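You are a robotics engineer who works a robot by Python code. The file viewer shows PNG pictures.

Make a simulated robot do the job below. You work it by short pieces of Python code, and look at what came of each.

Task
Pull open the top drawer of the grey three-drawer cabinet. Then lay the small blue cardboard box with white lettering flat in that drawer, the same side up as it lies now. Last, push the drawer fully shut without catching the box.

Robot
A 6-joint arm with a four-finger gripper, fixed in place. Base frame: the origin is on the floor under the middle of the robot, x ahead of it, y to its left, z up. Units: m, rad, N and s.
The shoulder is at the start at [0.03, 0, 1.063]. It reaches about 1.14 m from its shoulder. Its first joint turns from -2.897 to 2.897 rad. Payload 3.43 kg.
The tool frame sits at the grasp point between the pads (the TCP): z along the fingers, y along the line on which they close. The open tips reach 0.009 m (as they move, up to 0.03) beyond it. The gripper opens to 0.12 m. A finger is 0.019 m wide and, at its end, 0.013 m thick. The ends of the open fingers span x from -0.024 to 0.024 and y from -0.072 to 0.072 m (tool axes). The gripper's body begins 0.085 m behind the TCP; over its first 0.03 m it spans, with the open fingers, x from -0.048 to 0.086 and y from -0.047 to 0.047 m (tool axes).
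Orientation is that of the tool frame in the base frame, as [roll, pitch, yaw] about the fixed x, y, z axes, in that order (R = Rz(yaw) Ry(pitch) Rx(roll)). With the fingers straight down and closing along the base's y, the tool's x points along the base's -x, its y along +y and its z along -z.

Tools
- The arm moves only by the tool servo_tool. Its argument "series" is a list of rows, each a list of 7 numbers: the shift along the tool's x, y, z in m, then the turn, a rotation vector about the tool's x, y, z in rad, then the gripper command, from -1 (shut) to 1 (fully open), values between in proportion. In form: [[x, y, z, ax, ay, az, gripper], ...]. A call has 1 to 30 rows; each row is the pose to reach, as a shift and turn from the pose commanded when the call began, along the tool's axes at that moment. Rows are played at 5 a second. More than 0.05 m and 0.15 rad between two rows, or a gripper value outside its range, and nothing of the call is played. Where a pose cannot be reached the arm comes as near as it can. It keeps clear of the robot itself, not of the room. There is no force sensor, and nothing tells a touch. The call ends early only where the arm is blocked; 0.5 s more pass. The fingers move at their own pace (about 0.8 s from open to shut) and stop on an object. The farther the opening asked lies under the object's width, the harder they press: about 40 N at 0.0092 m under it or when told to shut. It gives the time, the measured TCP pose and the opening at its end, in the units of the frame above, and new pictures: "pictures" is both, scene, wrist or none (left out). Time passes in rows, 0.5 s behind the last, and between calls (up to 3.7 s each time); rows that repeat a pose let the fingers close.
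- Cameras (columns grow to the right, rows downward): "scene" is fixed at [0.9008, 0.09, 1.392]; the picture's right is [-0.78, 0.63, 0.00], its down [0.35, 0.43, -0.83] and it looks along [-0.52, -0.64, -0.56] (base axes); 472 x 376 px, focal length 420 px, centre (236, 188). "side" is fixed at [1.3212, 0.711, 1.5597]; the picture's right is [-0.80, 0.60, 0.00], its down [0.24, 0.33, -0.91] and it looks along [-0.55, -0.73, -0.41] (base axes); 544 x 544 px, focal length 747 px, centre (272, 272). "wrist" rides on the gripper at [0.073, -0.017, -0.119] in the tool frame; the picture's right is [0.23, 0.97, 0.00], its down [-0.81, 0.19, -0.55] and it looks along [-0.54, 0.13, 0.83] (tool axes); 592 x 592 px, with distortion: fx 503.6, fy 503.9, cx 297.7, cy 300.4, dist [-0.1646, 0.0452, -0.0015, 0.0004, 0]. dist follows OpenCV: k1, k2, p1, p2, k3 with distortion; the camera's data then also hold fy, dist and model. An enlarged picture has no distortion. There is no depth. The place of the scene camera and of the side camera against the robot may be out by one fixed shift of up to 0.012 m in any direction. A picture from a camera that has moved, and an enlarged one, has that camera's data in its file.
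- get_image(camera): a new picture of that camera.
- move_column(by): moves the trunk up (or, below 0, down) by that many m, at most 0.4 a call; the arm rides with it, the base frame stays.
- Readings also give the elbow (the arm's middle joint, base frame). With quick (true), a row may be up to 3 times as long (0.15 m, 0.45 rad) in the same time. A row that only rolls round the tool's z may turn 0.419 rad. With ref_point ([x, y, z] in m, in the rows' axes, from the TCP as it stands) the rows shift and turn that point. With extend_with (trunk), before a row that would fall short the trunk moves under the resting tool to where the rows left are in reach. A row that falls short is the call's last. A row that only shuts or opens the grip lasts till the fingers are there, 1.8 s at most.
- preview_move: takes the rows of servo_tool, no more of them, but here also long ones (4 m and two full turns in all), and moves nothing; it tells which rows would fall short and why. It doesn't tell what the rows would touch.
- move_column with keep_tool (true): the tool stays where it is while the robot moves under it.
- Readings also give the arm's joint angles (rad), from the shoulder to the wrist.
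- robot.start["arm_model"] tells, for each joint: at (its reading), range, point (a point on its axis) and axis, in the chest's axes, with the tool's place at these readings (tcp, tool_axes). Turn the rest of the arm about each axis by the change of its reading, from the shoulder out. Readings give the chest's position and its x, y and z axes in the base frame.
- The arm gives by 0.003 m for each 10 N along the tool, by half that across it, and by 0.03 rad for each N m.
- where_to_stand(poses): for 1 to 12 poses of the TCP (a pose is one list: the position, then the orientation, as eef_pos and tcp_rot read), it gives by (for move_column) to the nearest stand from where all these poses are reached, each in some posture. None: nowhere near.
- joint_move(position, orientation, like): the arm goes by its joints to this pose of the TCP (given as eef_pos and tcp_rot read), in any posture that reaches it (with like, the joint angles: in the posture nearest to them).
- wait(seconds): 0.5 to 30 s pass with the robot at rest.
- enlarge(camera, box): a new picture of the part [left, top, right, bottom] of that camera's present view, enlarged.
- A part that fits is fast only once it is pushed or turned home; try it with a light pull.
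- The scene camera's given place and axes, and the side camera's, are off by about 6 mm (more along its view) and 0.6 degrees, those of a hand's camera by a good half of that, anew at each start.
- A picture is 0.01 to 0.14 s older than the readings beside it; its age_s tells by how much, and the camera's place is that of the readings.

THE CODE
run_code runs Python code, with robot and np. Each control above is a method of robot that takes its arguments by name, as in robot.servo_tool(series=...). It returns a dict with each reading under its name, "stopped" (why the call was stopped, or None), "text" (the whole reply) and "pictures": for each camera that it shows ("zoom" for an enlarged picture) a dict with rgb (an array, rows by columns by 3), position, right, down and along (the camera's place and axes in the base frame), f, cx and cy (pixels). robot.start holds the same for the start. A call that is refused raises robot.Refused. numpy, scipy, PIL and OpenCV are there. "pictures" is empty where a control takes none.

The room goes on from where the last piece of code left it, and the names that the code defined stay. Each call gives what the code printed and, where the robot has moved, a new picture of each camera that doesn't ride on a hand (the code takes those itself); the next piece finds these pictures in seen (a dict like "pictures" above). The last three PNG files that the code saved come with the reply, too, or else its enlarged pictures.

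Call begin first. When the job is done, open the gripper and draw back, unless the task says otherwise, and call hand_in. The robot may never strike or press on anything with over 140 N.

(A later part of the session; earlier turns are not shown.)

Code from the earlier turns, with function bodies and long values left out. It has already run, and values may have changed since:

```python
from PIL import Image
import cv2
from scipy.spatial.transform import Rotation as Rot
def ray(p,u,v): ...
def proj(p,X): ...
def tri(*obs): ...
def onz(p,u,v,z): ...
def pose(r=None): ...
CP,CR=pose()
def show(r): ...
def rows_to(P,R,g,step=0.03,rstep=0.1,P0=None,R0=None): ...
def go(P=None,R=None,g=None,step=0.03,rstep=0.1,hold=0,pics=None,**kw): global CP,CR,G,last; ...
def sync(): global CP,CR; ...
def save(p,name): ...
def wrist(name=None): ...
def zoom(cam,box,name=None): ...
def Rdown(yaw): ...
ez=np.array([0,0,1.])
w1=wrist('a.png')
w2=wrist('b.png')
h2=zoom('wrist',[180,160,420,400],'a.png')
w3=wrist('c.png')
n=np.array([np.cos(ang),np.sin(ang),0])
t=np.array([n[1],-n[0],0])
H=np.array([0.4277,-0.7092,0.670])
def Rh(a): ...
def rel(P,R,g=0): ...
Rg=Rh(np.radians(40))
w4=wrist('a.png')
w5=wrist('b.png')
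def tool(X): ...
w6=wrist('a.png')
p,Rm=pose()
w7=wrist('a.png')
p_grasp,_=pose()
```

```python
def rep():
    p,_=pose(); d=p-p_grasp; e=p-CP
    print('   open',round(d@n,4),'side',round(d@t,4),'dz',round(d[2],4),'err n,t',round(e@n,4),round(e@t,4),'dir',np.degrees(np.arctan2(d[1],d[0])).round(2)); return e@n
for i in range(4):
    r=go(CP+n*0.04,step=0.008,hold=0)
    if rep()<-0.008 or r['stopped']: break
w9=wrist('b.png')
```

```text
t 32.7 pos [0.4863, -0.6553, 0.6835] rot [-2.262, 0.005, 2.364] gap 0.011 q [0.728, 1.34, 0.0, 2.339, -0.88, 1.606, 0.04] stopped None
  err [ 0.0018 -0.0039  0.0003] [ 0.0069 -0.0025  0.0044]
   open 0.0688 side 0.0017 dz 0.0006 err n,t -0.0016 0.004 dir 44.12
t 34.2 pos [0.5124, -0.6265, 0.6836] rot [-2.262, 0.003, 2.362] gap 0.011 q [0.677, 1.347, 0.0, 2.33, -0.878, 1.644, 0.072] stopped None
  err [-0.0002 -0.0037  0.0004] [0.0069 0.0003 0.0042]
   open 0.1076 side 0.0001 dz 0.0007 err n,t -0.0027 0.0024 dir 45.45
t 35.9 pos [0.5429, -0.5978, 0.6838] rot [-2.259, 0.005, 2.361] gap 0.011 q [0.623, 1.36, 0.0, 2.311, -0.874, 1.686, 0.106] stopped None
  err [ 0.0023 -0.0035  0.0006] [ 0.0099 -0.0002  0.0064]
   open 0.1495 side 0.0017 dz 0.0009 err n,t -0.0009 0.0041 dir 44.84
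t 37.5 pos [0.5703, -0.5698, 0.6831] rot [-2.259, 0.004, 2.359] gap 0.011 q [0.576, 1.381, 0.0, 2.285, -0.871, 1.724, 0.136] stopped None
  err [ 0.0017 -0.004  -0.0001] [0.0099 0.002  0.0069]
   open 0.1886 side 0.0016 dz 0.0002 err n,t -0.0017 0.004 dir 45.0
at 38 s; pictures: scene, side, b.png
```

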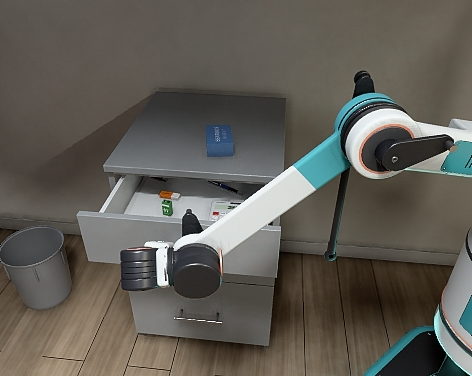

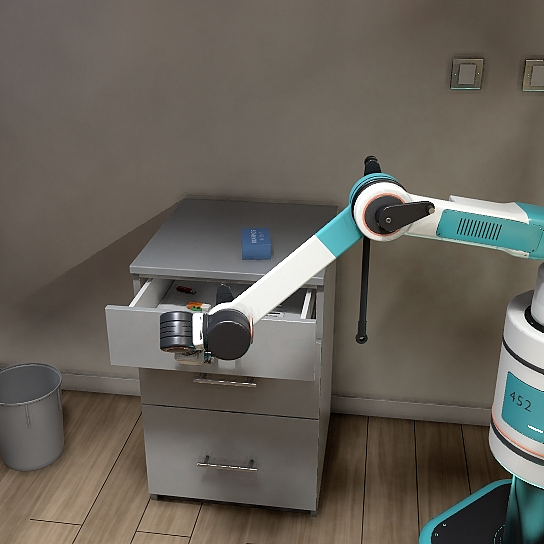

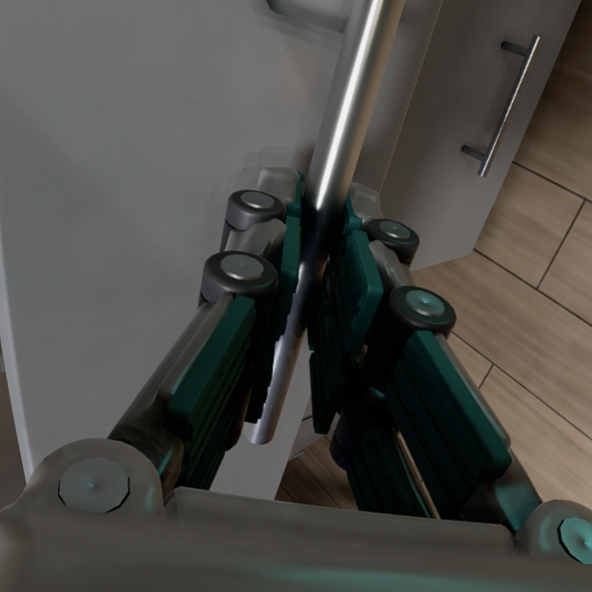

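```python
for i in range(3):
    r=go(CP+n*0.03+t*0.0005,step=0.006,hold=0)
    if rep()<-0.007 or r['stopped']: break
w9=wrist('b.png')
```

```text
t 39.1 pos [0.5937, -0.5486, 0.6823] rot [-2.259, 0.005, 2.361] gap 0.011 q [0.539, 1.393, 0.0, 2.265, -0.866, 1.752, 0.161] stopped None
  err [ 0.0037 -0.0039 -0.0009] [ 0.0099 -0.0002  0.0064]
   open 0.2202 side 0.0035 dz -0.0006 err n,t -0.0002 0.0053 dir 44.6
t 40.7 pos [0.6123, -0.5283, 0.6834] rot [-2.262, 0.003, 2.362] gap 0.011 q [0.504, 1.41, 0.0, 2.239, -0.86, 1.778, 0.183] stopped None
  err [ 0.0009 -0.0046  0.0002] [0.0069 0.0003 0.0042]
   open 0.2477 side 0.0025 dz 0.0005 err n,t -0.0027 0.0039 dir 44.92
t 42.3 pos [0.6335, -0.5056, 0.6838] rot [-2.262, 0.001, 2.36] gap 0.011 q [0.469, 1.435, 0.0, 2.206, -0.855, 1.806, 0.208] stopped None
  err [ 0.0007 -0.003   0.0006] [0.0069 0.0031 0.0039]
   open 0.2787 side 0.0017 dz 0.0009 err n,t -0.0016 0.0026 dir 45.15
at 42 s; pictures: scene, side, b.png
```

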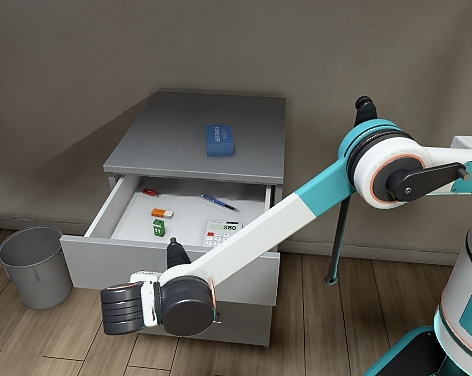

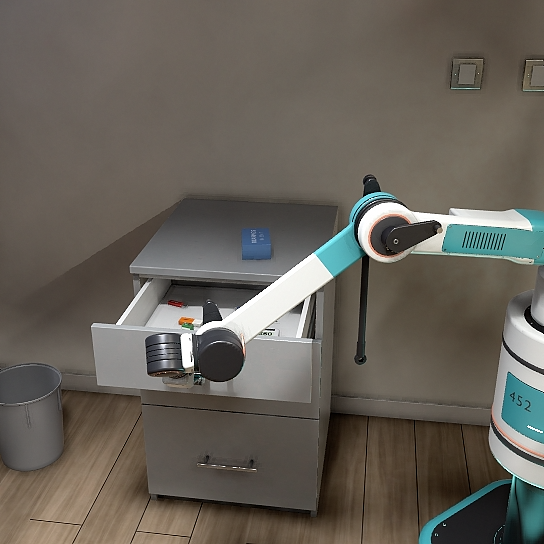

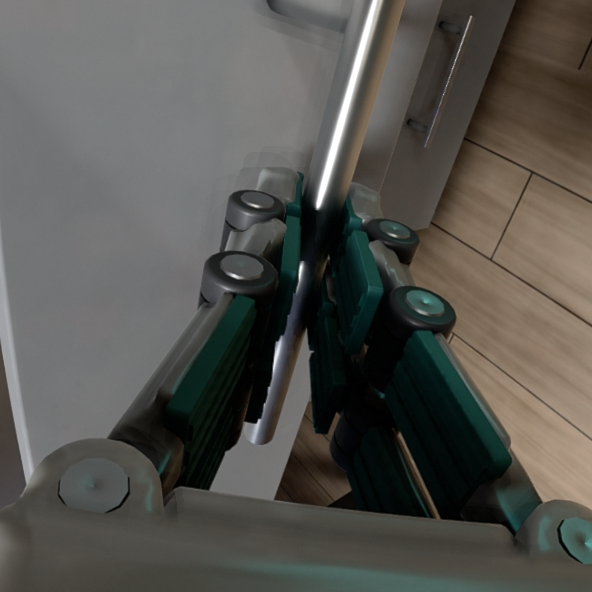

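```python
P_open=CP.copy(); p_open,_=pose()
go(g=-0.5,hold=3)
go(CP-Rg[:,2]*0.05,step=0.01)
w10=wrist('b.png')
print(robot.preview_move(series=[rel(CP+ez*0.22,Rg),rel(H+n*0.22+ez*0.28,Rdown(np.radians(135.5))),rel(H+n*0.22+ez*0.28,Rdown(np.radians(45)))])['text'])
```

```text
t 43.7 pos [0.635, -0.5043, 0.6827] rot [-2.271, -0.002, 2.369] gap 0.0299 q [0.468, 1.426, 0.0, 2.213, -0.846, 1.799, 0.202] stopped None
  err [ 0.0022 -0.0017 -0.0005] [-0.0021 -0.0018 -0.0042]
t 45.1 pos [0.6605, -0.4764, 0.717] rot [-2.271, -0.002, 2.369] gap 0.0299 q [0.426, 1.393, 0.0, 2.152, -0.84, 1.833, 0.232] stopped None
  err [ 0.0009 -0.0011  0.0016] [-0.0021 -0.0018 -0.0042]
every row is in reach
at 45 s; pictures: scene, side, b.png
```

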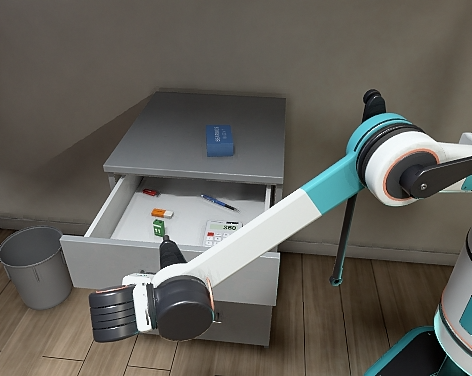

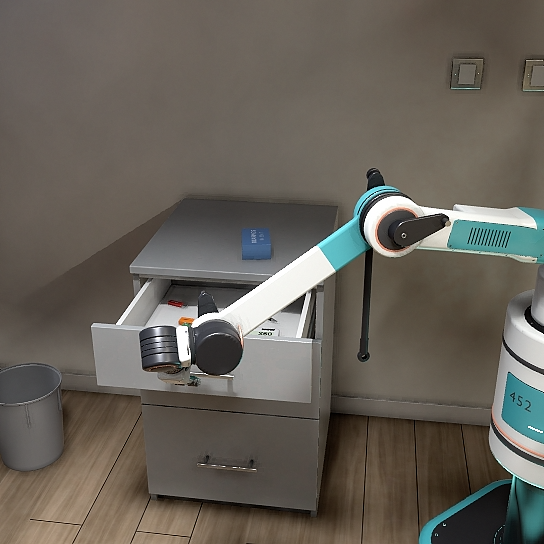

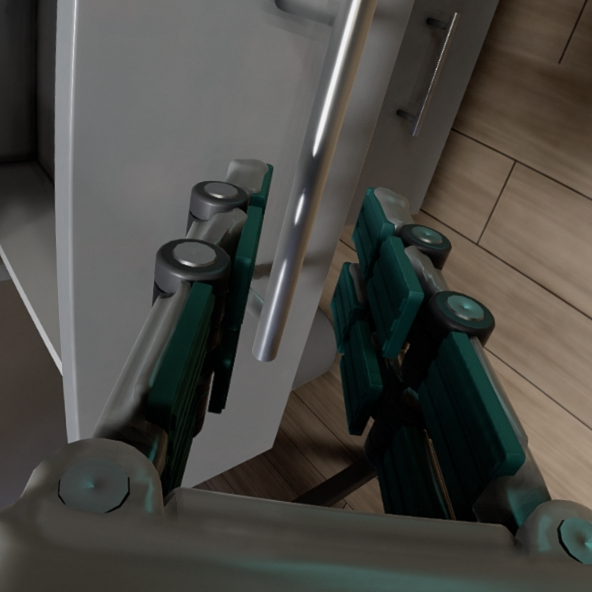

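```python
ang=np.radians(45.1)
n=np.array([np.cos(ang),np.sin(ang),0]); t=np.array([n[1],-n[0],0])
F0=np.array([0.402,-0.7337,0])  # centre of shut drawer front
def C(a,b,z): return F0+n*a+t*b+ez*z
def cab(X): X=np.array(X)-F0; return np.array([X@n,X@t,X[2]])
go(CP+ez*0.20)
go(C(0.22,0,0.93),Rdown(np.radians(135)),g=1,rstep=0.12)
go(C(0.12,-0.06,0.93),Rdown(np.radians(135)),hold=2)
d1=wrist('a.png')
go(C(0.20,0,0.93),Rdown(np.radians(45.1)),rstep=0.12,hold=2)
d2=wrist('b.png')
go(C(0.12,0,0.88),hold=2)
d3=wrist('c.png')
```

```text
t 47.0 pos [0.66, -0.477, 0.9155] rot [-2.273, -0.001, 2.367] gap 0.0299 q [0.426, 1.091, 0.0, 1.915, -0.838, 1.831, 0.232] stopped None
  err [ 0.0004 -0.0017  0.0001] [-0.0041 -0.0009 -0.0021]
t 49.0 pos [0.5597, -0.5789, 0.9306] rot [3.139, 0.002, 2.36] gap 0.1202 q [0.834, 0.85, 0.0, 1.864, 0.003, 1.566, -0.051] stopped None
  err [ 0.0024 -0.001   0.0006] [-0.0026 -0.002  -0.0038]
t 50.4 pos [0.4472, -0.6095, 0.9313] rot [3.14, 0.002, 2.357] gap 0.1202 q [0.972, 0.733, 0.0, 1.96, 0.002, 1.566, -0.188] stopped None
  err [ 0.003  -0.0032  0.0013] [-0.0016 -0.002  -0.0008]
t 53.9 pos [0.5448, -0.5926, 0.9297] rot [-3.141, -0.001, 0.787] gap 0.1202 q [0.857, 0.855, 0.0, 1.862, 0.002, 1.567, 1.497] stopped None
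  err [ 0.0016 -0.0006 -0.0003] [0.0006 0.001  0.0001]
t 55.2 pos [0.4871, -0.6502, 0.8807] rot [-3.141, -0.002, 0.789] gap 0.1202 q [0.958, 0.927, 0.0, 1.934, 0.002, 1.567, 1.395] stopped None
  err [ 0.0004 -0.0015  0.0007] [ 0.0006  0.002  -0.0019]
at 55 s; pictures: scene, side, a.png, b.png, c.png
```

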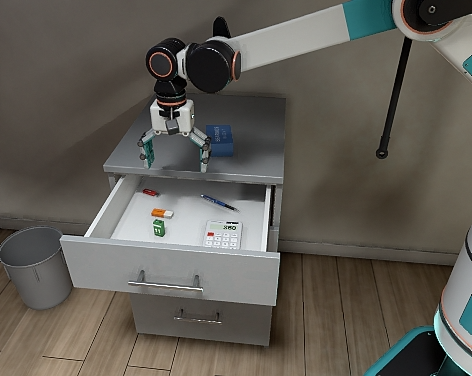

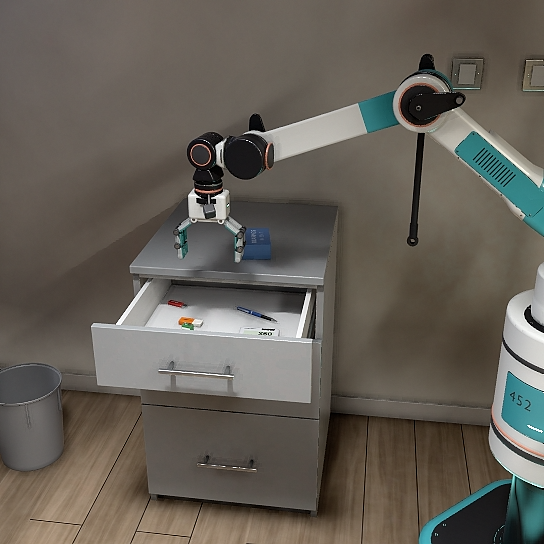

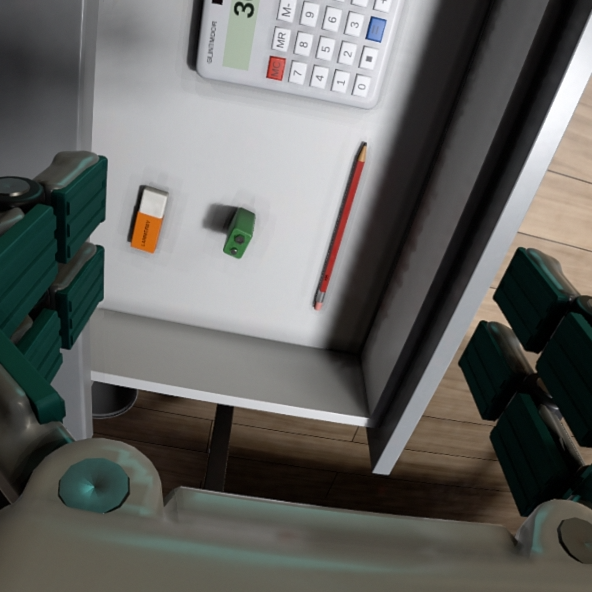

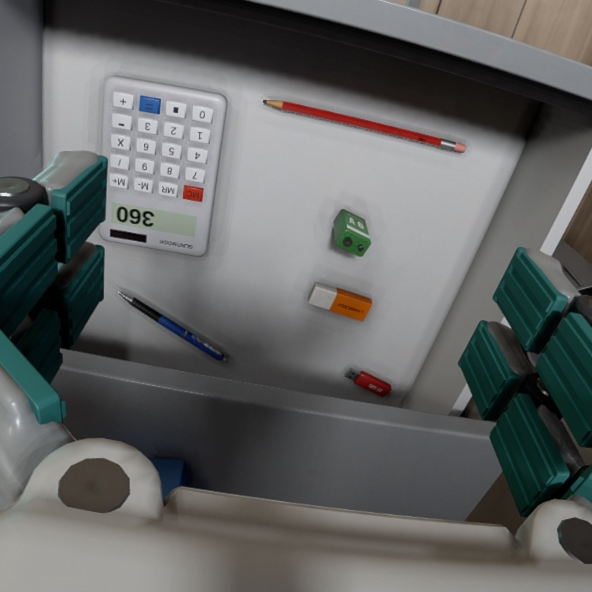

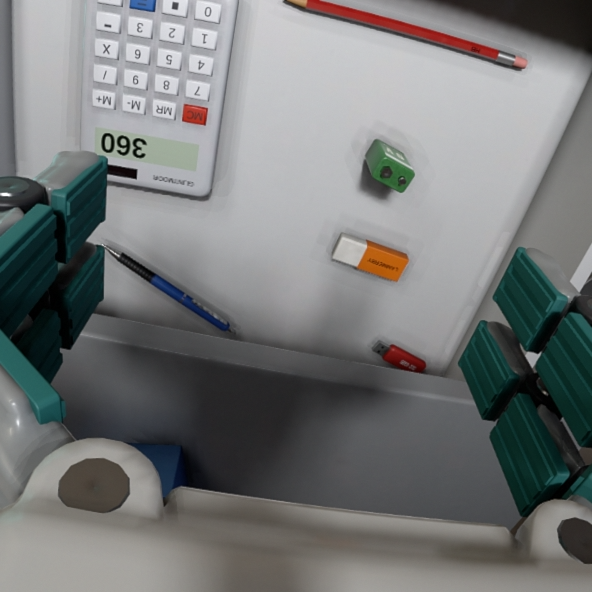

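```python
for nm,o in {'pencil tip':[(d1,365,143),(d2,264,102),(d3,284,1)],'pencil end':[(d1,318,309),(d2,465,149),(d3,526,64)],'MC':[(d1,276,68),(d2,193,194),(d3,195,115)],
 'eraser a':[(d1,131,246),(d2,364,320),(d3,399,281)],'pen tip':[(d2,118,291),(d3,100,243)],'pen end':[(d2,227,360),(d3,235,332)],'sharp hole':[(d1,241,239),(d2,348,241),(d3,386,172)],
 'floor corner':[(d1,360,352),(d2,538,103)]}.items():
    X,e=tri(*o); print(nm,cab(X),e)
def ortho(p,z,a0,a1,b0,b1,res=0.0007):
    A,B=np.meshgrid(np.arange(a0,a1,res),np.arange(b0,b1,res),indexing='ij')
    X=F0+A[...,None]*n+B[...,None]*t+z*ez-np.array(p['position'])
    c=np.stack([X@p['right'],X@p['down'],X@p['along']],-1).reshape(-1,3)
    K=np.array([[p['f'],0,p['cx']],[0,p.get('fy',p['f']),p['cy']],[0,0,1]])
    uv=cv2.projectPoints(c,np.zeros(3),np.zeros(3),K,np.array(p['dist']) if p.get('dist') is not None else np.zeros(5))[0].reshape(*A.shape,2).astype(np.float32)
    im=cv2.remap(p['rgb'],uv[...,0],uv[...,1],cv2.INTER_LINEAR)
    for a in np.arange(np.ceil(a0/0.05)*0.05,a1,0.05):
        y=int((a-a0)/res); cv2.line(im,(0,y),(im.shape[1],y),(255,255,0),1); cv2.putText(im,'%.2f'%a,(2,y-2),0,0.4,(255,0,255))
    for b in np.arange(np.ceil(b0/0.05)*0.05,b1,0.05):
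        x=int((b-b0)/res); cv2.line(im,(x,0),(x,im.shape[0]),(255,255,0),1); cv2.putText(im,'%.2f'%b,(x+2,12),0,0.4,(255,0,255))
    return im
```

```text
pencil tip [ 0.1823 -0.0237  0.6301] [0.0028, 0.0007, 0.0026]
pencil end [0.1865 0.1499 0.6318] [0.003, 0.0011, 0.002]
MC [ 0.097  -0.0677  0.6449] [0.0026, 0.0009, 0.0018]
eraser a [-0.0036  0.1182  0.6349] [0.0023, 0.0002, 0.0022]
pen tip [-0.0263 -0.1312  0.6359] [0.0013, 0.0013]
pen end [-0.1154 -0.0078  0.6045] [0.0012, 0.0012]
sharp hole [0.0972 0.0672 0.6744] [0.0026, 0.0011, 0.0022]
floor corner [0.2422 0.1886 0.6407] [0.0037, 0.0037]
at 55 s; pictures: none, as the robot has not moved
```

```python
Image.fromarray(np.hstack([ortho(d2,0.632,-0.12,0.30,-0.26,0.26),ortho(d1,0.632,-0.12,0.30,-0.26,0.26)])).save('a.png')
Image.fromarray(np.hstack([ortho(w1,0.818,-0.26,0.02,-0.2,0.1,0.0005),ortho(w3,0.818,-0.26,0.02,-0.2,0.1,0.0005)])).save('b.png')
z=zoom('scene',[90,160,290,280],'c.png')
```

```text
at 55 s; pictures: a.png, b.png, c.png
```

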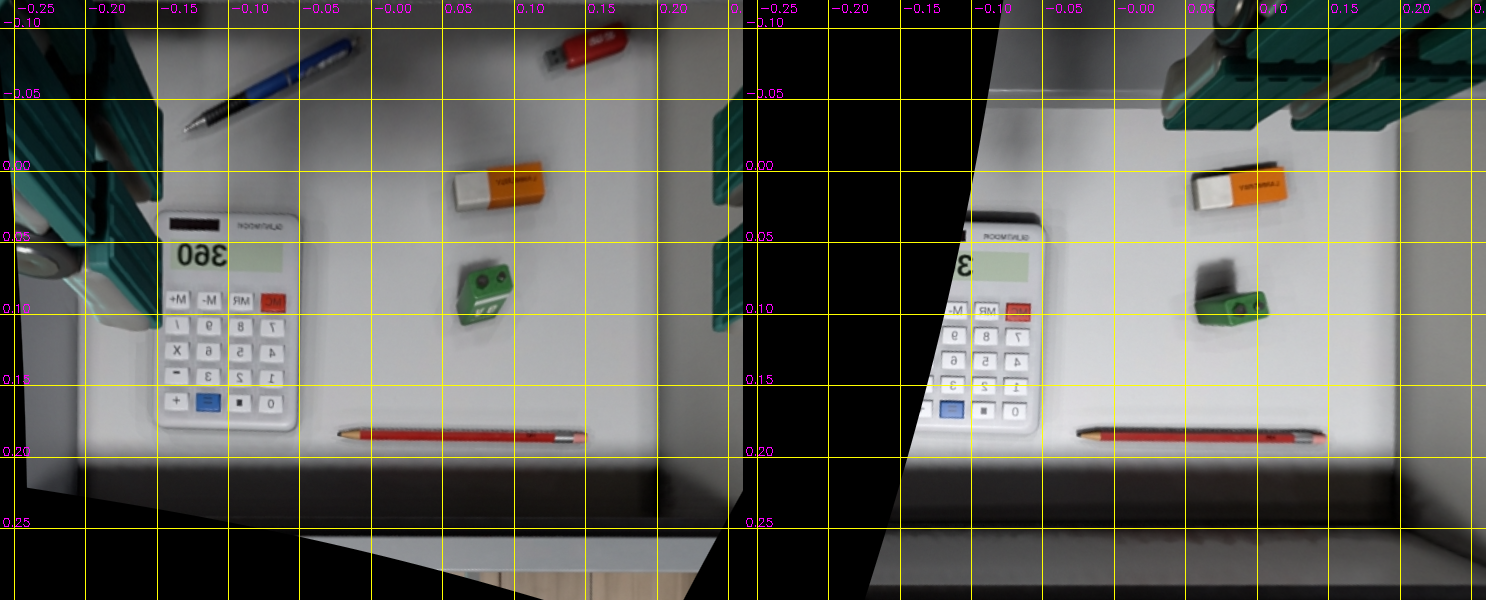

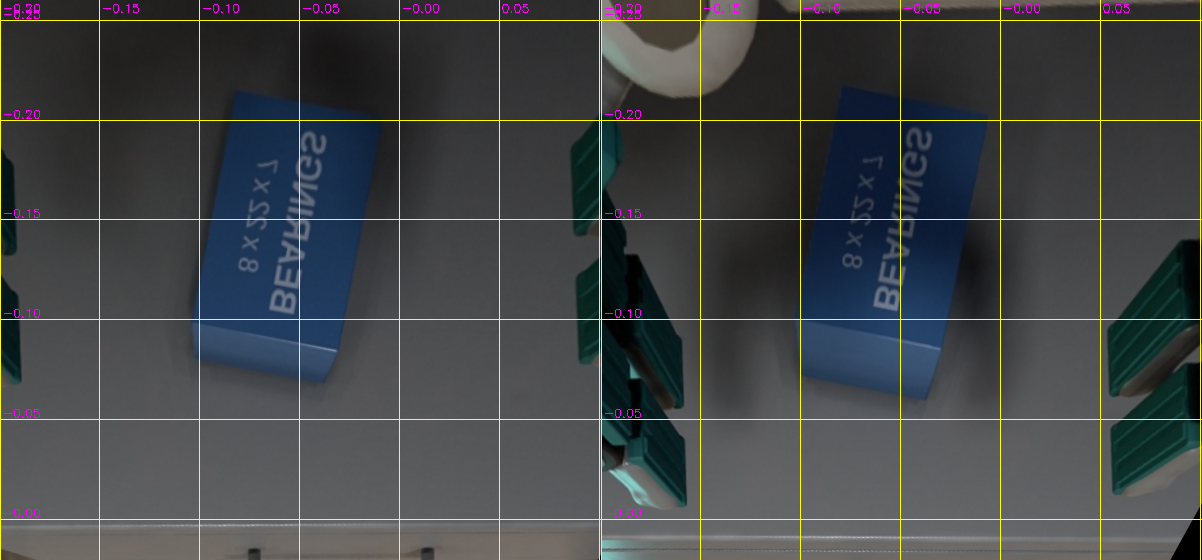

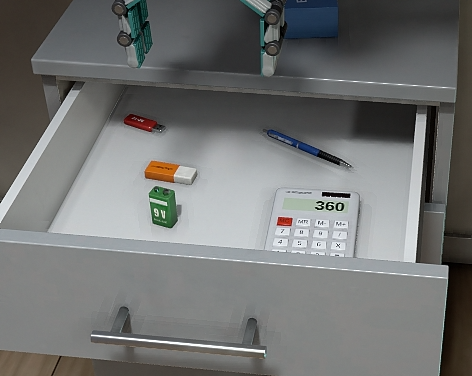

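```python
yb=np.radians(55.9); Rb=Rdown(yb); ub=Rb[:,0]; vb=Rb[:,1]
Bc=C(-0.150,-0.056,0.818)
go(C(0.12,0,0.92))
go(Bc+ub*0.10+ez*0.10,Rb,hold=2)
b1=zoom('wrist',[100,100,500,500],'a.png')
go(Bc+ub*0.0+ez*0.08,Rb,hold=2)
b2=zoom('wrist',[60,20,540,500],'b.png')
go(Bc+vb*-0.06+ez*0.10,Rdown(yb+np.pi/2),rstep=0.12,hold=2)
b3=zoom('wrist',[60,20,540,500],'c.png')
```

```text
t 56.1 pos [0.4881, -0.6519, 0.92] rot [-3.141, -0.001, 0.789] gap 0.1202 q [0.958, 0.894, 0.0, 1.855, 0.002, 1.567, 1.395] stopped None
  err [ 0.0014 -0.0032  0.    ] [ 0.0006  0.001  -0.0019]
t 58.0 pos [0.3126, -0.7179, 0.9188] rot [3.139, 0.001, 0.98] gap 0.1202 q [1.196, 0.829, 0.0, 1.918, 0.0, 1.566, 0.965] stopped None
  err [ 0.0001 -0.0003  0.0008] [-0.0026 -0.001  -0.0044]
t 59.3 pos [0.256, -0.8041, 0.8953] rot [3.141, 0.001, 0.98] gap 0.1202 q [1.297, 1.028, 0.0, 1.798, 0.0, 1.566, 0.864] stopped None
  err [-0.0005 -0.0037 -0.0027] [-0.0006 -0.001  -0.0044]
t 62.7 pos [0.2073, -0.7701, 0.9189] rot [3.141, -0.003, 2.549] gap 0.1202 q [1.344, 0.878, 0.0, 1.874, -0.002, 1.569, -0.75] stopped None
  err [ 0.0005 -0.0033  0.0009] [-0.0006  0.003  -0.0026]
at 63 s; pictures: scene, side, a.png, b.png, c.png
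```

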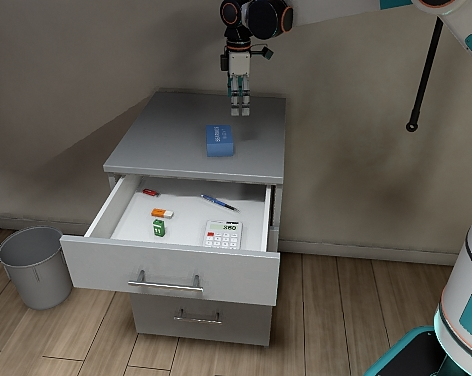

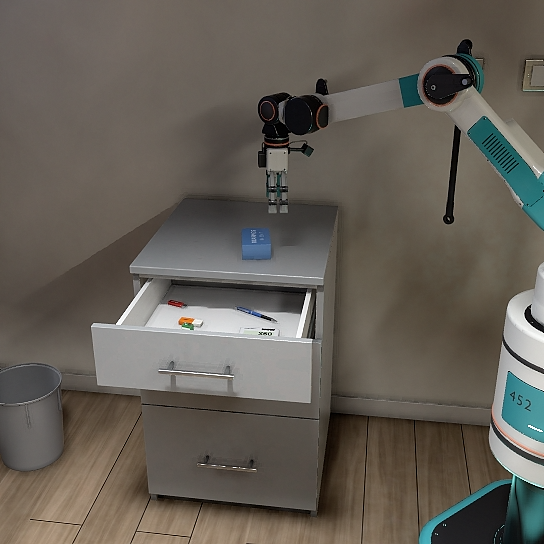

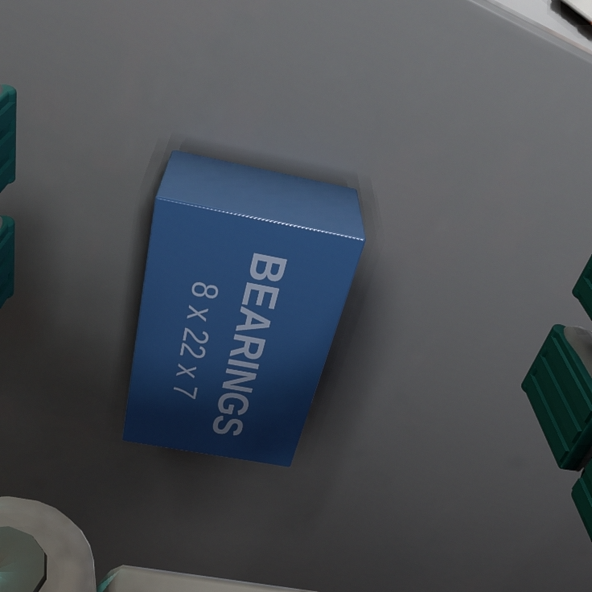

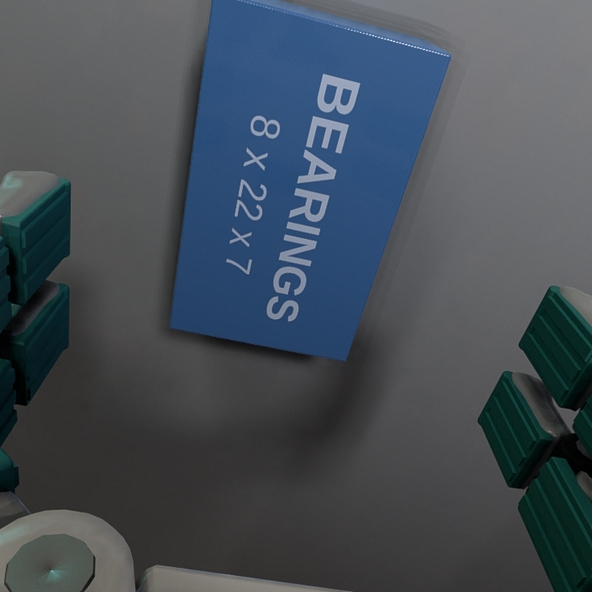

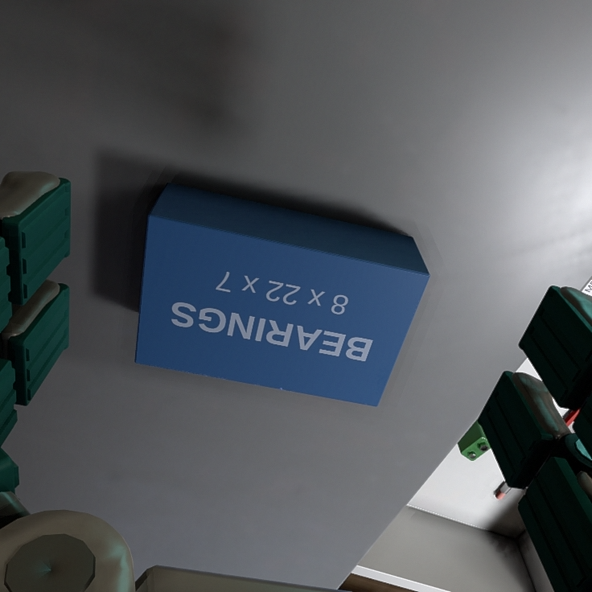

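```python
from scipy.optimize import least_squares
OBS={'FR':[(w1,237,222),(w3,201,331),(b1,156,199),(b3,429,274)],
'FL':[(w1,348,222),(w3,330,330),(b1,365,240),(b2,451,57),(b3,377,406)],
'BR':[(w1,245,360),(w3,220,462),(b1,123,440),(b2,170,328),(b3,149,215)],
'BL':[(w1,340,361),(w3,325,462),(b1,291,466),(b2,346,361),(b3,135,362)],
'bFR':[(w1,241,198),(w3,210,291),(w2,151,418),(b1,173,152),(b3,413,237)],
'bFL':[(w1,344,198),(w3,327,291),(w2,237,419),(b1,357,189)],
'hR':[(w1,304,3),(h2,64,166),(w3,282,55)],'hL':[(w1,500,47),(h2,519,243),(w3,506,105),(w4,255,311),(w5,250,363),(w6,249,401),(w7,252,435)],
'pencil tip':[(d1,365,143),(d2,264,102),(d3,284,1)],'pencil end':[(d1,318,309),(d2,465,149),(d3,526,64)],'MC':[(d1,276,68),(d2,193,194),(d3,195,115)],
'eq':[(d1,376,28),(d2,149,105)],'zero':[(d1,361,86),(d2,202,115),(d3,208,12)],
'bat':[(d1,241,239),(d2,348,241),(d3,386,172)]}
def corr(p,x):
    Rc=np.column_stack([p['right'],p['down'],p['along']]); q=dict(p)
    q['position']=np.array(p['position'])+Rc@x[:3]; R2=Rc@Rot.from_rotvec(x[3:6]).as_matrix()
    q['right'],q['down'],q['along']=R2.T; return q
def res(x,OBS):
    out=[*(x[:3]/0.003*0.001),*(x[3:6]/0.006*0.001)]
    for k,o in OBS.items():
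        oo=[(corr(p,x),u,v) for p,u,v in o]; X,_=tri(*oo)
        for p,u,v in oo:
            c,d=ray(p,u,v); out+=list(np.cross(X-c,d))
    return np.array(out)
sol=least_squares(res,np.zeros(6),args=(OBS,),x_scale=0.003); hx=sol.x; print(hx, np.std(res(np.zeros(6),OBS)),np.std(sol.fun))
PT={}
for k,o in OBS.items():
    X,e=tri(*[(corr(p,hx),u,v) for p,u,v in o]); PT[k]=X; print(k,cab(X),e,' raw',cab(tri(*o)[0]))
Bc=np.mean([PT[k] for k in ['FR','FL','BR','BL']],0)
u_=(PT['FR']+PT['FL']-PT['BR']-PT['BL'])/2; v_=(PT['FL']+PT['BL']-PT['FR']-PT['BR'])/2
print(Bc,cab(Bc),np.linalg.norm(u_),np.linalg.norm(v_),np.degrees(np.arctan2(u_[1],u_[0])),np.degrees(np.arctan2(v_[1],v_[0]))+90)
```

```text
[-0.0018  0.0005 -0.0046 -0.0037 -0.0033  0.0037] 0.0010383354119414877 0.0005487280497961012
FR [-0.0989 -0.1061  0.8226] [0.001, 0.0017, 0.0008, 0.0005]  raw [-0.098 -0.104  0.82 ]
FL [-0.0846 -0.0336  0.8224] [0.0004, 0.0013, 0.0011, 0.0007, 0.0001]  raw [-0.0837 -0.032   0.8195]
BR [-0.2155 -0.0841  0.823 ] [0.0016, 0.0018, 0.0012, 0.0003, 0.0005]  raw [-0.214  -0.0813  0.8195]
BL [-0.2019 -0.0103  0.8219] [0.0012, 0.0019, 0.0013, 0.0006, 0.0001]  raw [-0.2    -0.0082  0.8185]
bFR [-0.0987 -0.1065  0.7809] [0.0008, 0.0014, 0.001, 0.0003, 0.0002]  raw [-0.0979 -0.104   0.7776]
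bFL [-0.0847 -0.0329  0.7799] [0.0004, 0.0016, 0.0005, 0.0012]  raw [-0.0852 -0.0298  0.7745]
hR [ 0.0342 -0.0864  0.6706] [0.0012, 0.001, 0.0002]  raw [ 0.034  -0.0839  0.6659]
hL [0.0368 0.0821 0.6771] [0.0006, 0.0017, 0.0007, 0.0016, 0.0005, 0.0008, 0.0007]  raw [0.0361 0.0838 0.6721]
pencil tip [ 0.1816 -0.0251  0.6338] [0.0005, 0.001, 0.0013]  raw [ 0.1823 -0.0237  0.6301]
pencil end [0.1848 0.1492 0.6348] [0.0004, 0.0002, 0.0006]  raw [0.1865 0.1499 0.6318]
MC [ 0.0962 -0.0697  0.6486] [0.0002, 0.0005, 0.0005]  raw [ 0.097  -0.0677  0.6449]
eq [ 0.1632 -0.1153  0.6438] [0.0004, 0.0004]  raw [ 0.1641 -0.114   0.641 ]
zero [ 0.164  -0.0715  0.6452] [0.0005, 0.0007, 0.0003]  raw [ 0.1645 -0.0699  0.6416]
bat [0.0956 0.0658 0.6773] [0.0003, 0.0007, 0.001]  raw [0.0972 0.0672 0.6744]
[ 0.2545 -0.7988  0.8225] [-0.1502 -0.0585  0.8225] 0.11907763281651455 0.07445843389557284 56.06883237375389 55.92908354268546
at 63 s; pictures: none, as the robot has not moved
```

```python
def gg(w): return 2*w/0.12-1
def settle(P,tol=0.0012,k=3):
    for i in range(k):
        e=np.array(P)-pose()[0]
        if np.linalg.norm(e)<tol: break
        go(CP+e*0.8,hold=1)
yb=np.radians(56.0); Rb=Rdown(yb); ub=Rb[:,0]; vb=Rb[:,1]
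Pg=Bc+ub*0.025; Pg[2]=0.8265
go(Pg+ez*0.07,Rb,rstep=0.12)
go(Pg+ez*0.035,Rb,g=gg(0.105),step=0.012,hold=1)
go(Pg,Rb,step=0.008,hold=1)
settle(Pg)
g1=wrist('a.png')
print(tool(Bc))
z=zoom('scene',[170,90,270,170],'b.png')
```

```text
t 65.8 pos [0.2693, -0.781, 0.8974] rot [-3.138, 0.004, 0.974] gap 0.1202 q [1.274, 0.97, 0.0, 1.85, -0.003, 1.569, 0.895] stopped None
  err [ 0.0008 -0.0029  0.0009] [ 0.0036 -0.004   0.0034]
t 66.7 pos [0.2697, -0.7811, 0.8623] rot [3.141, 0.004, 0.98] gap 0.1047 q [1.272, 1.0, 0.0, 1.915, -0.002, 1.566, 0.89] stopped None
  err [ 0.0012 -0.003   0.0008] [-0.0006 -0.004  -0.0026]
t 68.2 pos [0.2697, -0.7804, 0.827] rot [3.141, 0.004, 0.98] gap 0.1047 q [1.272, 1.038, 0.0, 1.977, -0.002, 1.566, 0.89] stopped None
  err [ 0.0012 -0.0023  0.0005] [-0.0006 -0.004  -0.0026]
t 68.9 pos [0.2693, -0.7773, 0.8266] rot [3.141, 0.004, 0.98] gap 0.1047 q [1.272, 1.033, 0.0, 1.981, -0.002, 1.566, 0.89] stopped None
  err [ 0.0018 -0.0011  0.0005] [-0.0006 -0.004  -0.0026]
[-0.0261 -0.0003  0.0042]
at 69 s; pictures: scene, side, a.png, b.png
```

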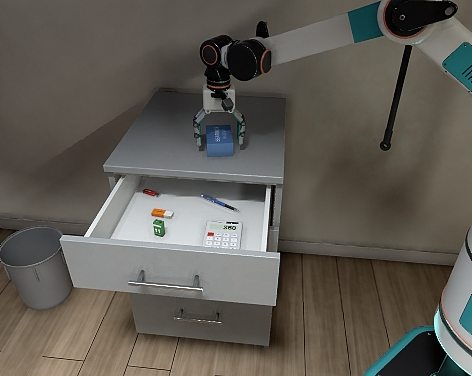

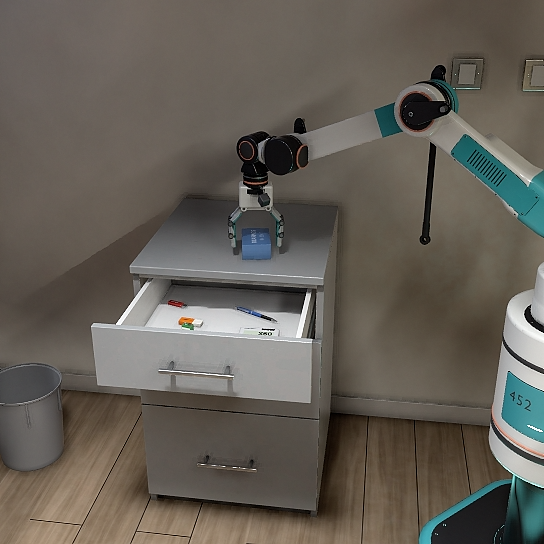

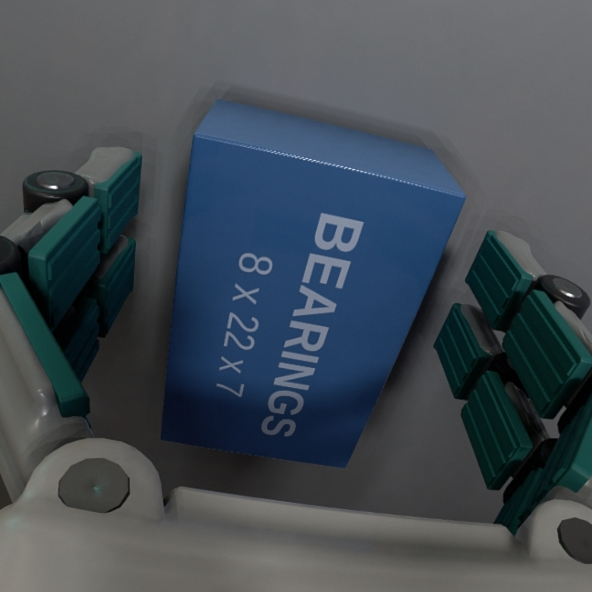

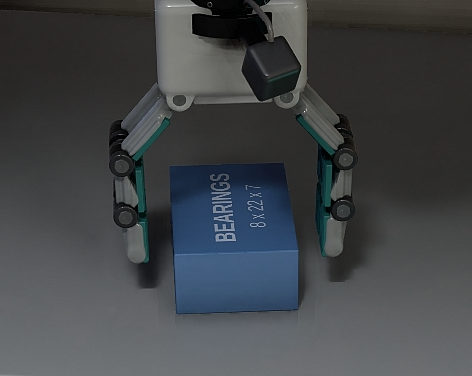

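```python
go(g=gg(0.082),hold=2)
go(g=gg(0.066),hold=4)
g2=wrist('a.png'); p_pick,R_pick=pose()
go(CP+ez*0.04,step=0.008,hold=2)
g3=wrist('b.png')
z=zoom('scene',[170,90,270,170],'c.png')
```

```text
t 69.8 pos [0.2693, -0.7776, 0.8268] rot [-3.14, 0.004, 0.98] gap 0.0818 q [1.272, 1.035, 0.0, 1.979, -0.003, 1.566, 0.89] stopped None
  err [ 0.0018 -0.0014  0.0007] [ 0.0016 -0.004  -0.0026]
t 71.4 pos [0.2695, -0.7788, 0.8274] rot [-3.138, 0.002, 0.978] gap 0.0751 q [1.272, 1.037, 0.0, 1.977, -0.003, 1.567, 0.89] stopped None
  err [ 0.002  -0.0026  0.0013] [ 0.0036 -0.002  -0.0006]
t 73.1 pos [0.2692, -0.7765, 0.8675] rot [-3.138, 0.0, 0.978] gap 0.0751 q [1.272, 0.99, 0.0, 1.915, -0.002, 1.569, 0.89] stopped None
  err [ 0.0017 -0.0003  0.0014] [ 0.0036 -0.     -0.0006]
at 73 s; pictures: scene, side, a.png, b.png, c.png
```

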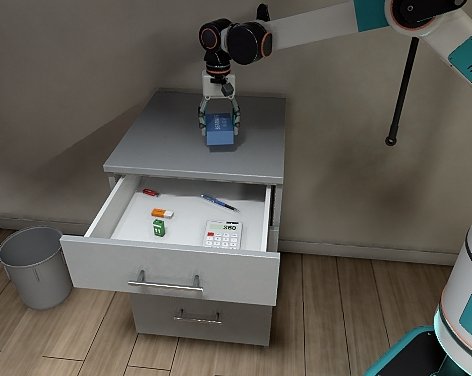

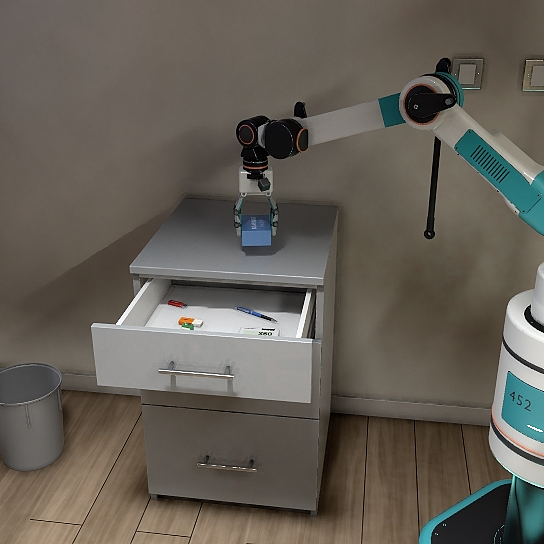

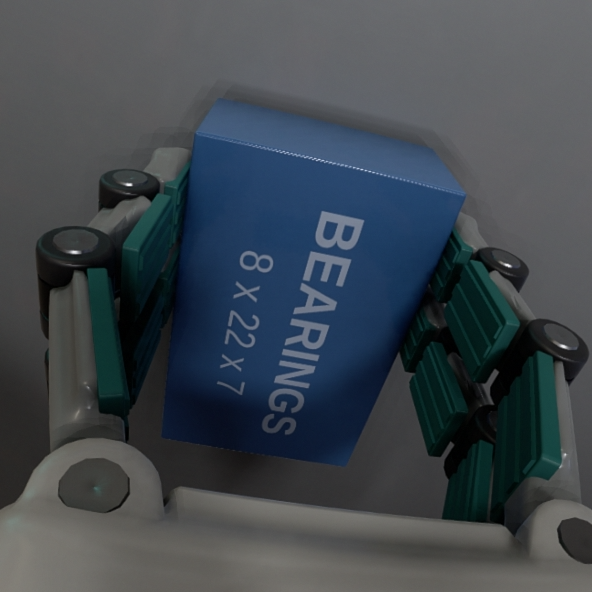

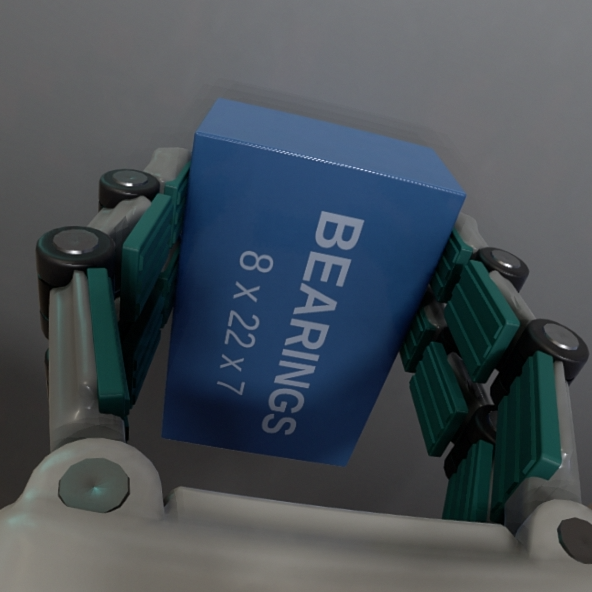

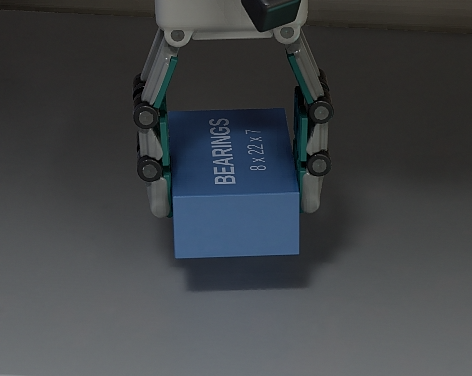

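```python
Rp=Rdown(np.radians(45.1))
Pp=C(0.134,-0.006,0.6774)
print(robot.preview_move(series=[rel(C(0.134,-0.006,0.87),Rp),rel(Pp-ez*0.01,Rp)])['text'])
go(C(0.134,-0.006,0.87),Rp,step=0.018)
go(Pp+ez*0.075,step=0.015,hold=1)
settle(Pp+ez*0.075)
print(cab(pose()[0]))
e1=wrist('a.png')
z=zoom('scene',[120,150,280,270],'b.png')
```

```text
every row is in reach
t 76.6 pos [0.4929, -0.637, 0.8691] rot [-3.138, -0.004, 0.795] gap 0.0751 q [0.944, 0.916, 0.0, 1.974, 0.003, 1.571, 1.403] stopped None
  err [ 0.0006 -0.0025 -0.0009] [ 0.0036  0.004  -0.0079]
t 78.8 pos [0.492, -0.6363, 0.7517] rot [-3.138, 0.002, 0.783] gap 0.0751 q [0.942, 1.068, 0.0, 2.164, -0.002, 1.569, 1.414] stopped None
  err [-0.0003 -0.0018 -0.0007] [ 0.0036 -0.002   0.0041]
t 79.3 pos [0.4943, -0.6357, 0.7533] rot [-3.138, 0.003, 0.783] gap 0.0751 q [0.941, 1.068, 0.0, 2.166, -0.002, 1.569, 1.415] stopped None
  err [ 0.0017 -0.0026  0.0003] [ 0.0036 -0.003   0.0041]
t 79.8 pos [0.4916, -0.6329, 0.7539] rot [-3.14, 0.002, 0.783] gap 0.0751 q [0.941, 1.061, 0.0, 2.171, -0.002, 1.569, 1.417] stopped None
  err [ 0.0006 -0.0007  0.0017] [ 0.0016 -0.002   0.0041]
t 80.3 pos [0.4933, -0.6356, 0.7519] rot [-3.138, 0.002, 0.783] gap 0.0751 q [0.941, 1.07, 0.0, 2.164, -0.002, 1.571, 1.415] stopped None
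  err [ 0.0017 -0.0021  0.0009] [ 0.0036 -0.002   0.0041]
[ 0.1339 -0.0046  0.7519]
at 80 s; pictures: scene, side, a.png, b.png
```

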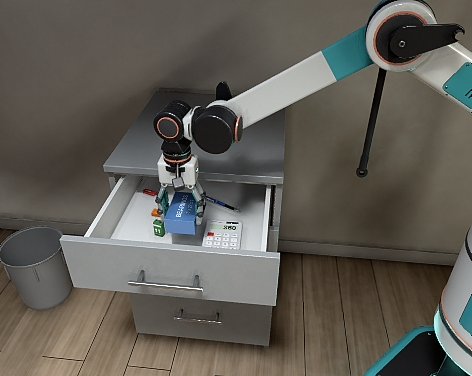

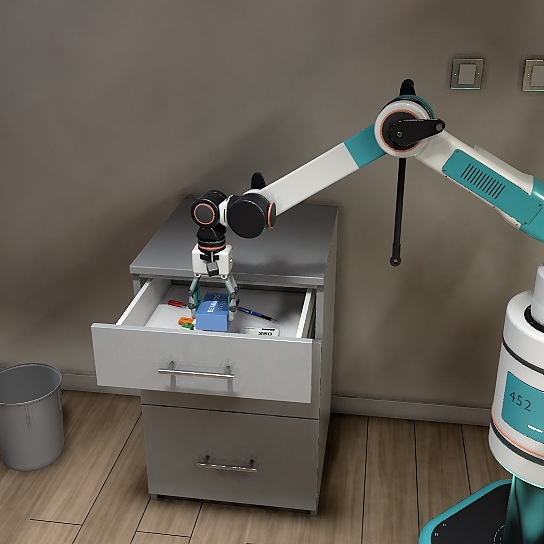

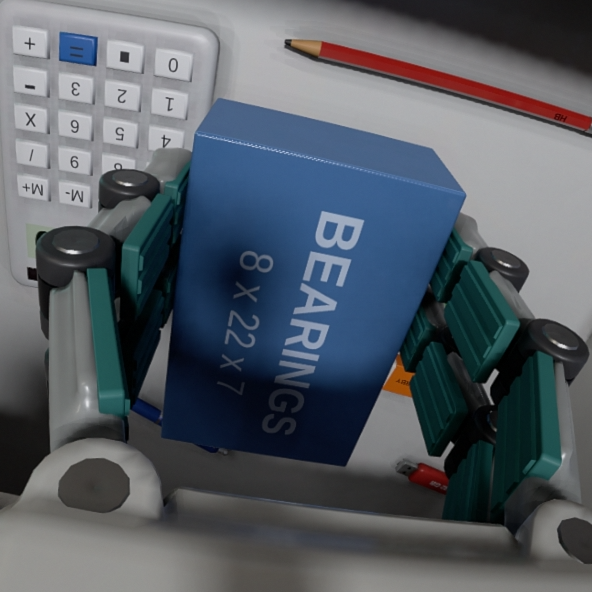

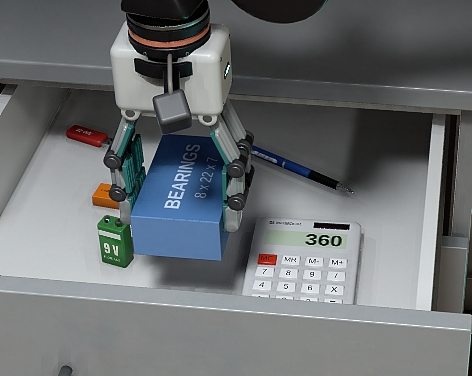

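```python
for k,uv in {'pencil tip':(286,44),'eq':(78,49),'zero':(173,65)}.items():
    X,e=tri(*[(corr(p,hx),u,v) for p,u,v in OBS[k]+[(e1,*uv)]]); print(k,cab(X),e)
print('calc edge',cab(onz(corr(e1,hx),218,55,0.638)),cab(onz(corr(e1,hx),213,100,0.638)))
print('pencil near edge',cab(onz(corr(e1,hx),400,76,0.634)))
for k,uv in {'FR':(195,133),'FL':(466,196),'BR':(162,437),'BL':(346,465)}.items():
    print(k,cab(onz(corr(e1,hx),*uv,pose()[0][2]-0.005)))
go(CP-ez*0.05,step=0.008,hold=1)
print(cab(pose()[0]))
e2=wrist('a.png')
z=zoom('scene',[135,175,245,260],'b.png')
```

```text
pencil tip [ 0.182 -0.025  0.633] [0.0004, 0.0006, 0.0017, 0.0012]
eq [ 0.1636 -0.1154  0.6425] [0.0006, 0.0007, 0.0009]
zero [ 0.1643 -0.0715  0.6442] [0.0008, 0.0007, 0.0007, 0.0013]
calc edge [ 0.1728 -0.0536  0.638 ] [ 0.1526 -0.0527  0.638 ]
pencil near edge [0.1819 0.0287 0.634 ]
FR [ 0.1693 -0.0431  0.7469]
FL [0.1691 0.032  0.7469]
BR [ 0.0499 -0.0429  0.7469]
BL [0.0506 0.0314 0.7469]
t 82.2 pos [0.4938, -0.6351, 0.7027] rot [-3.138, 0.002, 0.783] gap 0.0751 q [0.941, 1.152, 0.0, 2.231, -0.002, 1.569, 1.415] stopped None
  err [ 0.0022 -0.0016  0.0017] [ 0.0036 -0.002   0.0041]
[ 0.1346 -0.0046  0.7027]
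at 82 s; pictures: scene, side, a.png, b.png
```

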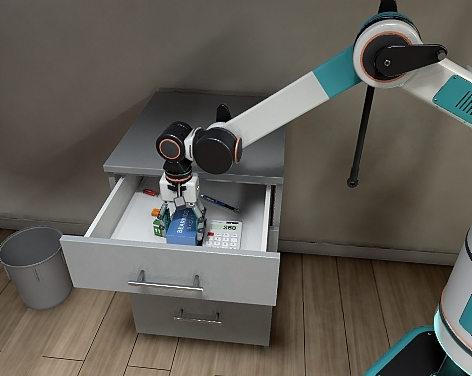

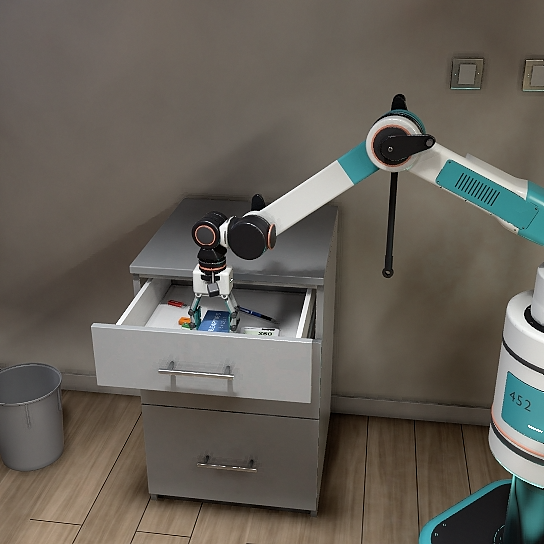

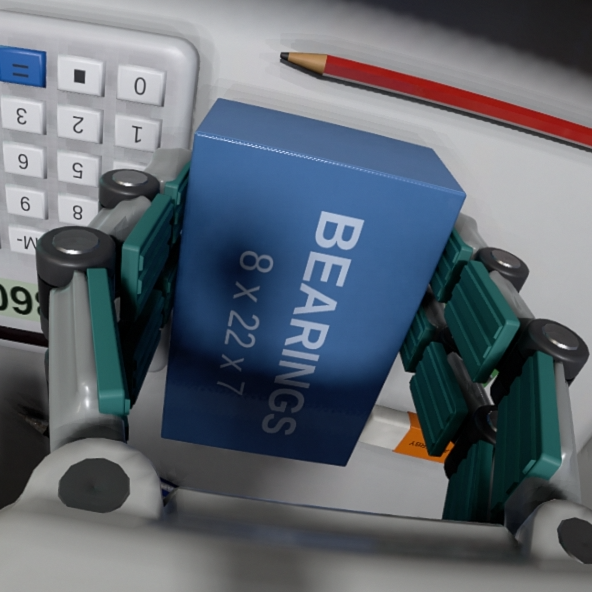

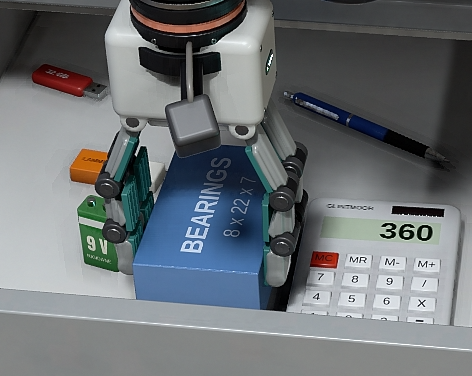

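```python
for k,uv in {'pencil tip':(282,57),'zero':(140,85)}.items():
    X,e=tri(*[(corr(p,hx),u,v) for p,u,v in OBS[k]+[(e2,*uv)]]); print(k,cab(X),e)
go(CP-ez*0.019,step=0.004,hold=1); print(cab(pose()[0]))
for i in range(4):
    go(CP-ez*0.002,hold=1); print('   ',cab(pose()[0]),CP[2])
e3=wrist('a.png')
z=zoom('scene',[135,175,245,260],'b.png')
```

```text
pencil tip [ 0.1819 -0.0251  0.633 ] [0.0005, 0.0006, 0.0017, 0.0009]
zero [ 0.1642 -0.0716  0.6444] [0.0007, 0.0005, 0.0006, 0.001]
t 83.6 pos [0.4939, -0.6359, 0.6815] rot [-3.138, 0.002, 0.783] gap 0.0751 q [0.941, 1.185, 0.0, 2.253, -0.002, 1.569, 1.415] stopped None
  err [ 0.0023 -0.0024 -0.0005] [ 0.0036 -0.002   0.0041]
[ 0.1341 -0.0039  0.6815]
t 84.1 pos [0.4925, -0.6345, 0.679] rot [-3.138, 0.002, 0.783] gap 0.0751 q [0.941, 1.187, 0.0, 2.258, -0.002, 1.569, 1.415] stopped None
  err [ 0.0009 -0.001  -0.001 ] [ 0.0036 -0.002   0.0041]
    [ 0.1341 -0.0059  0.679 ] 0.6800399999999996
t 84.6 pos [0.4937, -0.635, 0.6779] rot [-3.138, 0.003, 0.783] gap 0.0751 q [0.941, 1.192, 0.0, 2.257, -0.002, 1.569, 1.415] stopped None
  err [ 0.0021 -0.0015 -0.0001] [ 0.0036 -0.003   0.0041]
    [ 0.1346 -0.0047  0.6779] 0.6780399999999996
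t 85.1 pos [0.4936, -0.6351, 0.6779] rot [-3.138, 0.002, 0.783] gap 0.0751 q [0.941, 1.194, 0.0, 2.257, -0.002, 1.569, 1.415] stopped None
  err [ 0.002  -0.0016  0.0019] [ 0.0036 -0.002   0.0041]
    [ 0.1345 -0.0047  0.6779] 0.6760399999999996
t 85.6 pos [0.4936, -0.6351, 0.6779] rot [-3.138, 0.003, 0.783] gap 0.0751 q [0.941, 1.196, 0.0, 2.257, -0.002, 1.571, 1.415] stopped None
  err [ 0.002  -0.0016  0.0039] [ 0.0036 -0.003   0.0041]
    [ 0.1345 -0.0047  0.6779] 0.6740399999999996
at 86 s; pictures: scene, side, a.png, b.png
```

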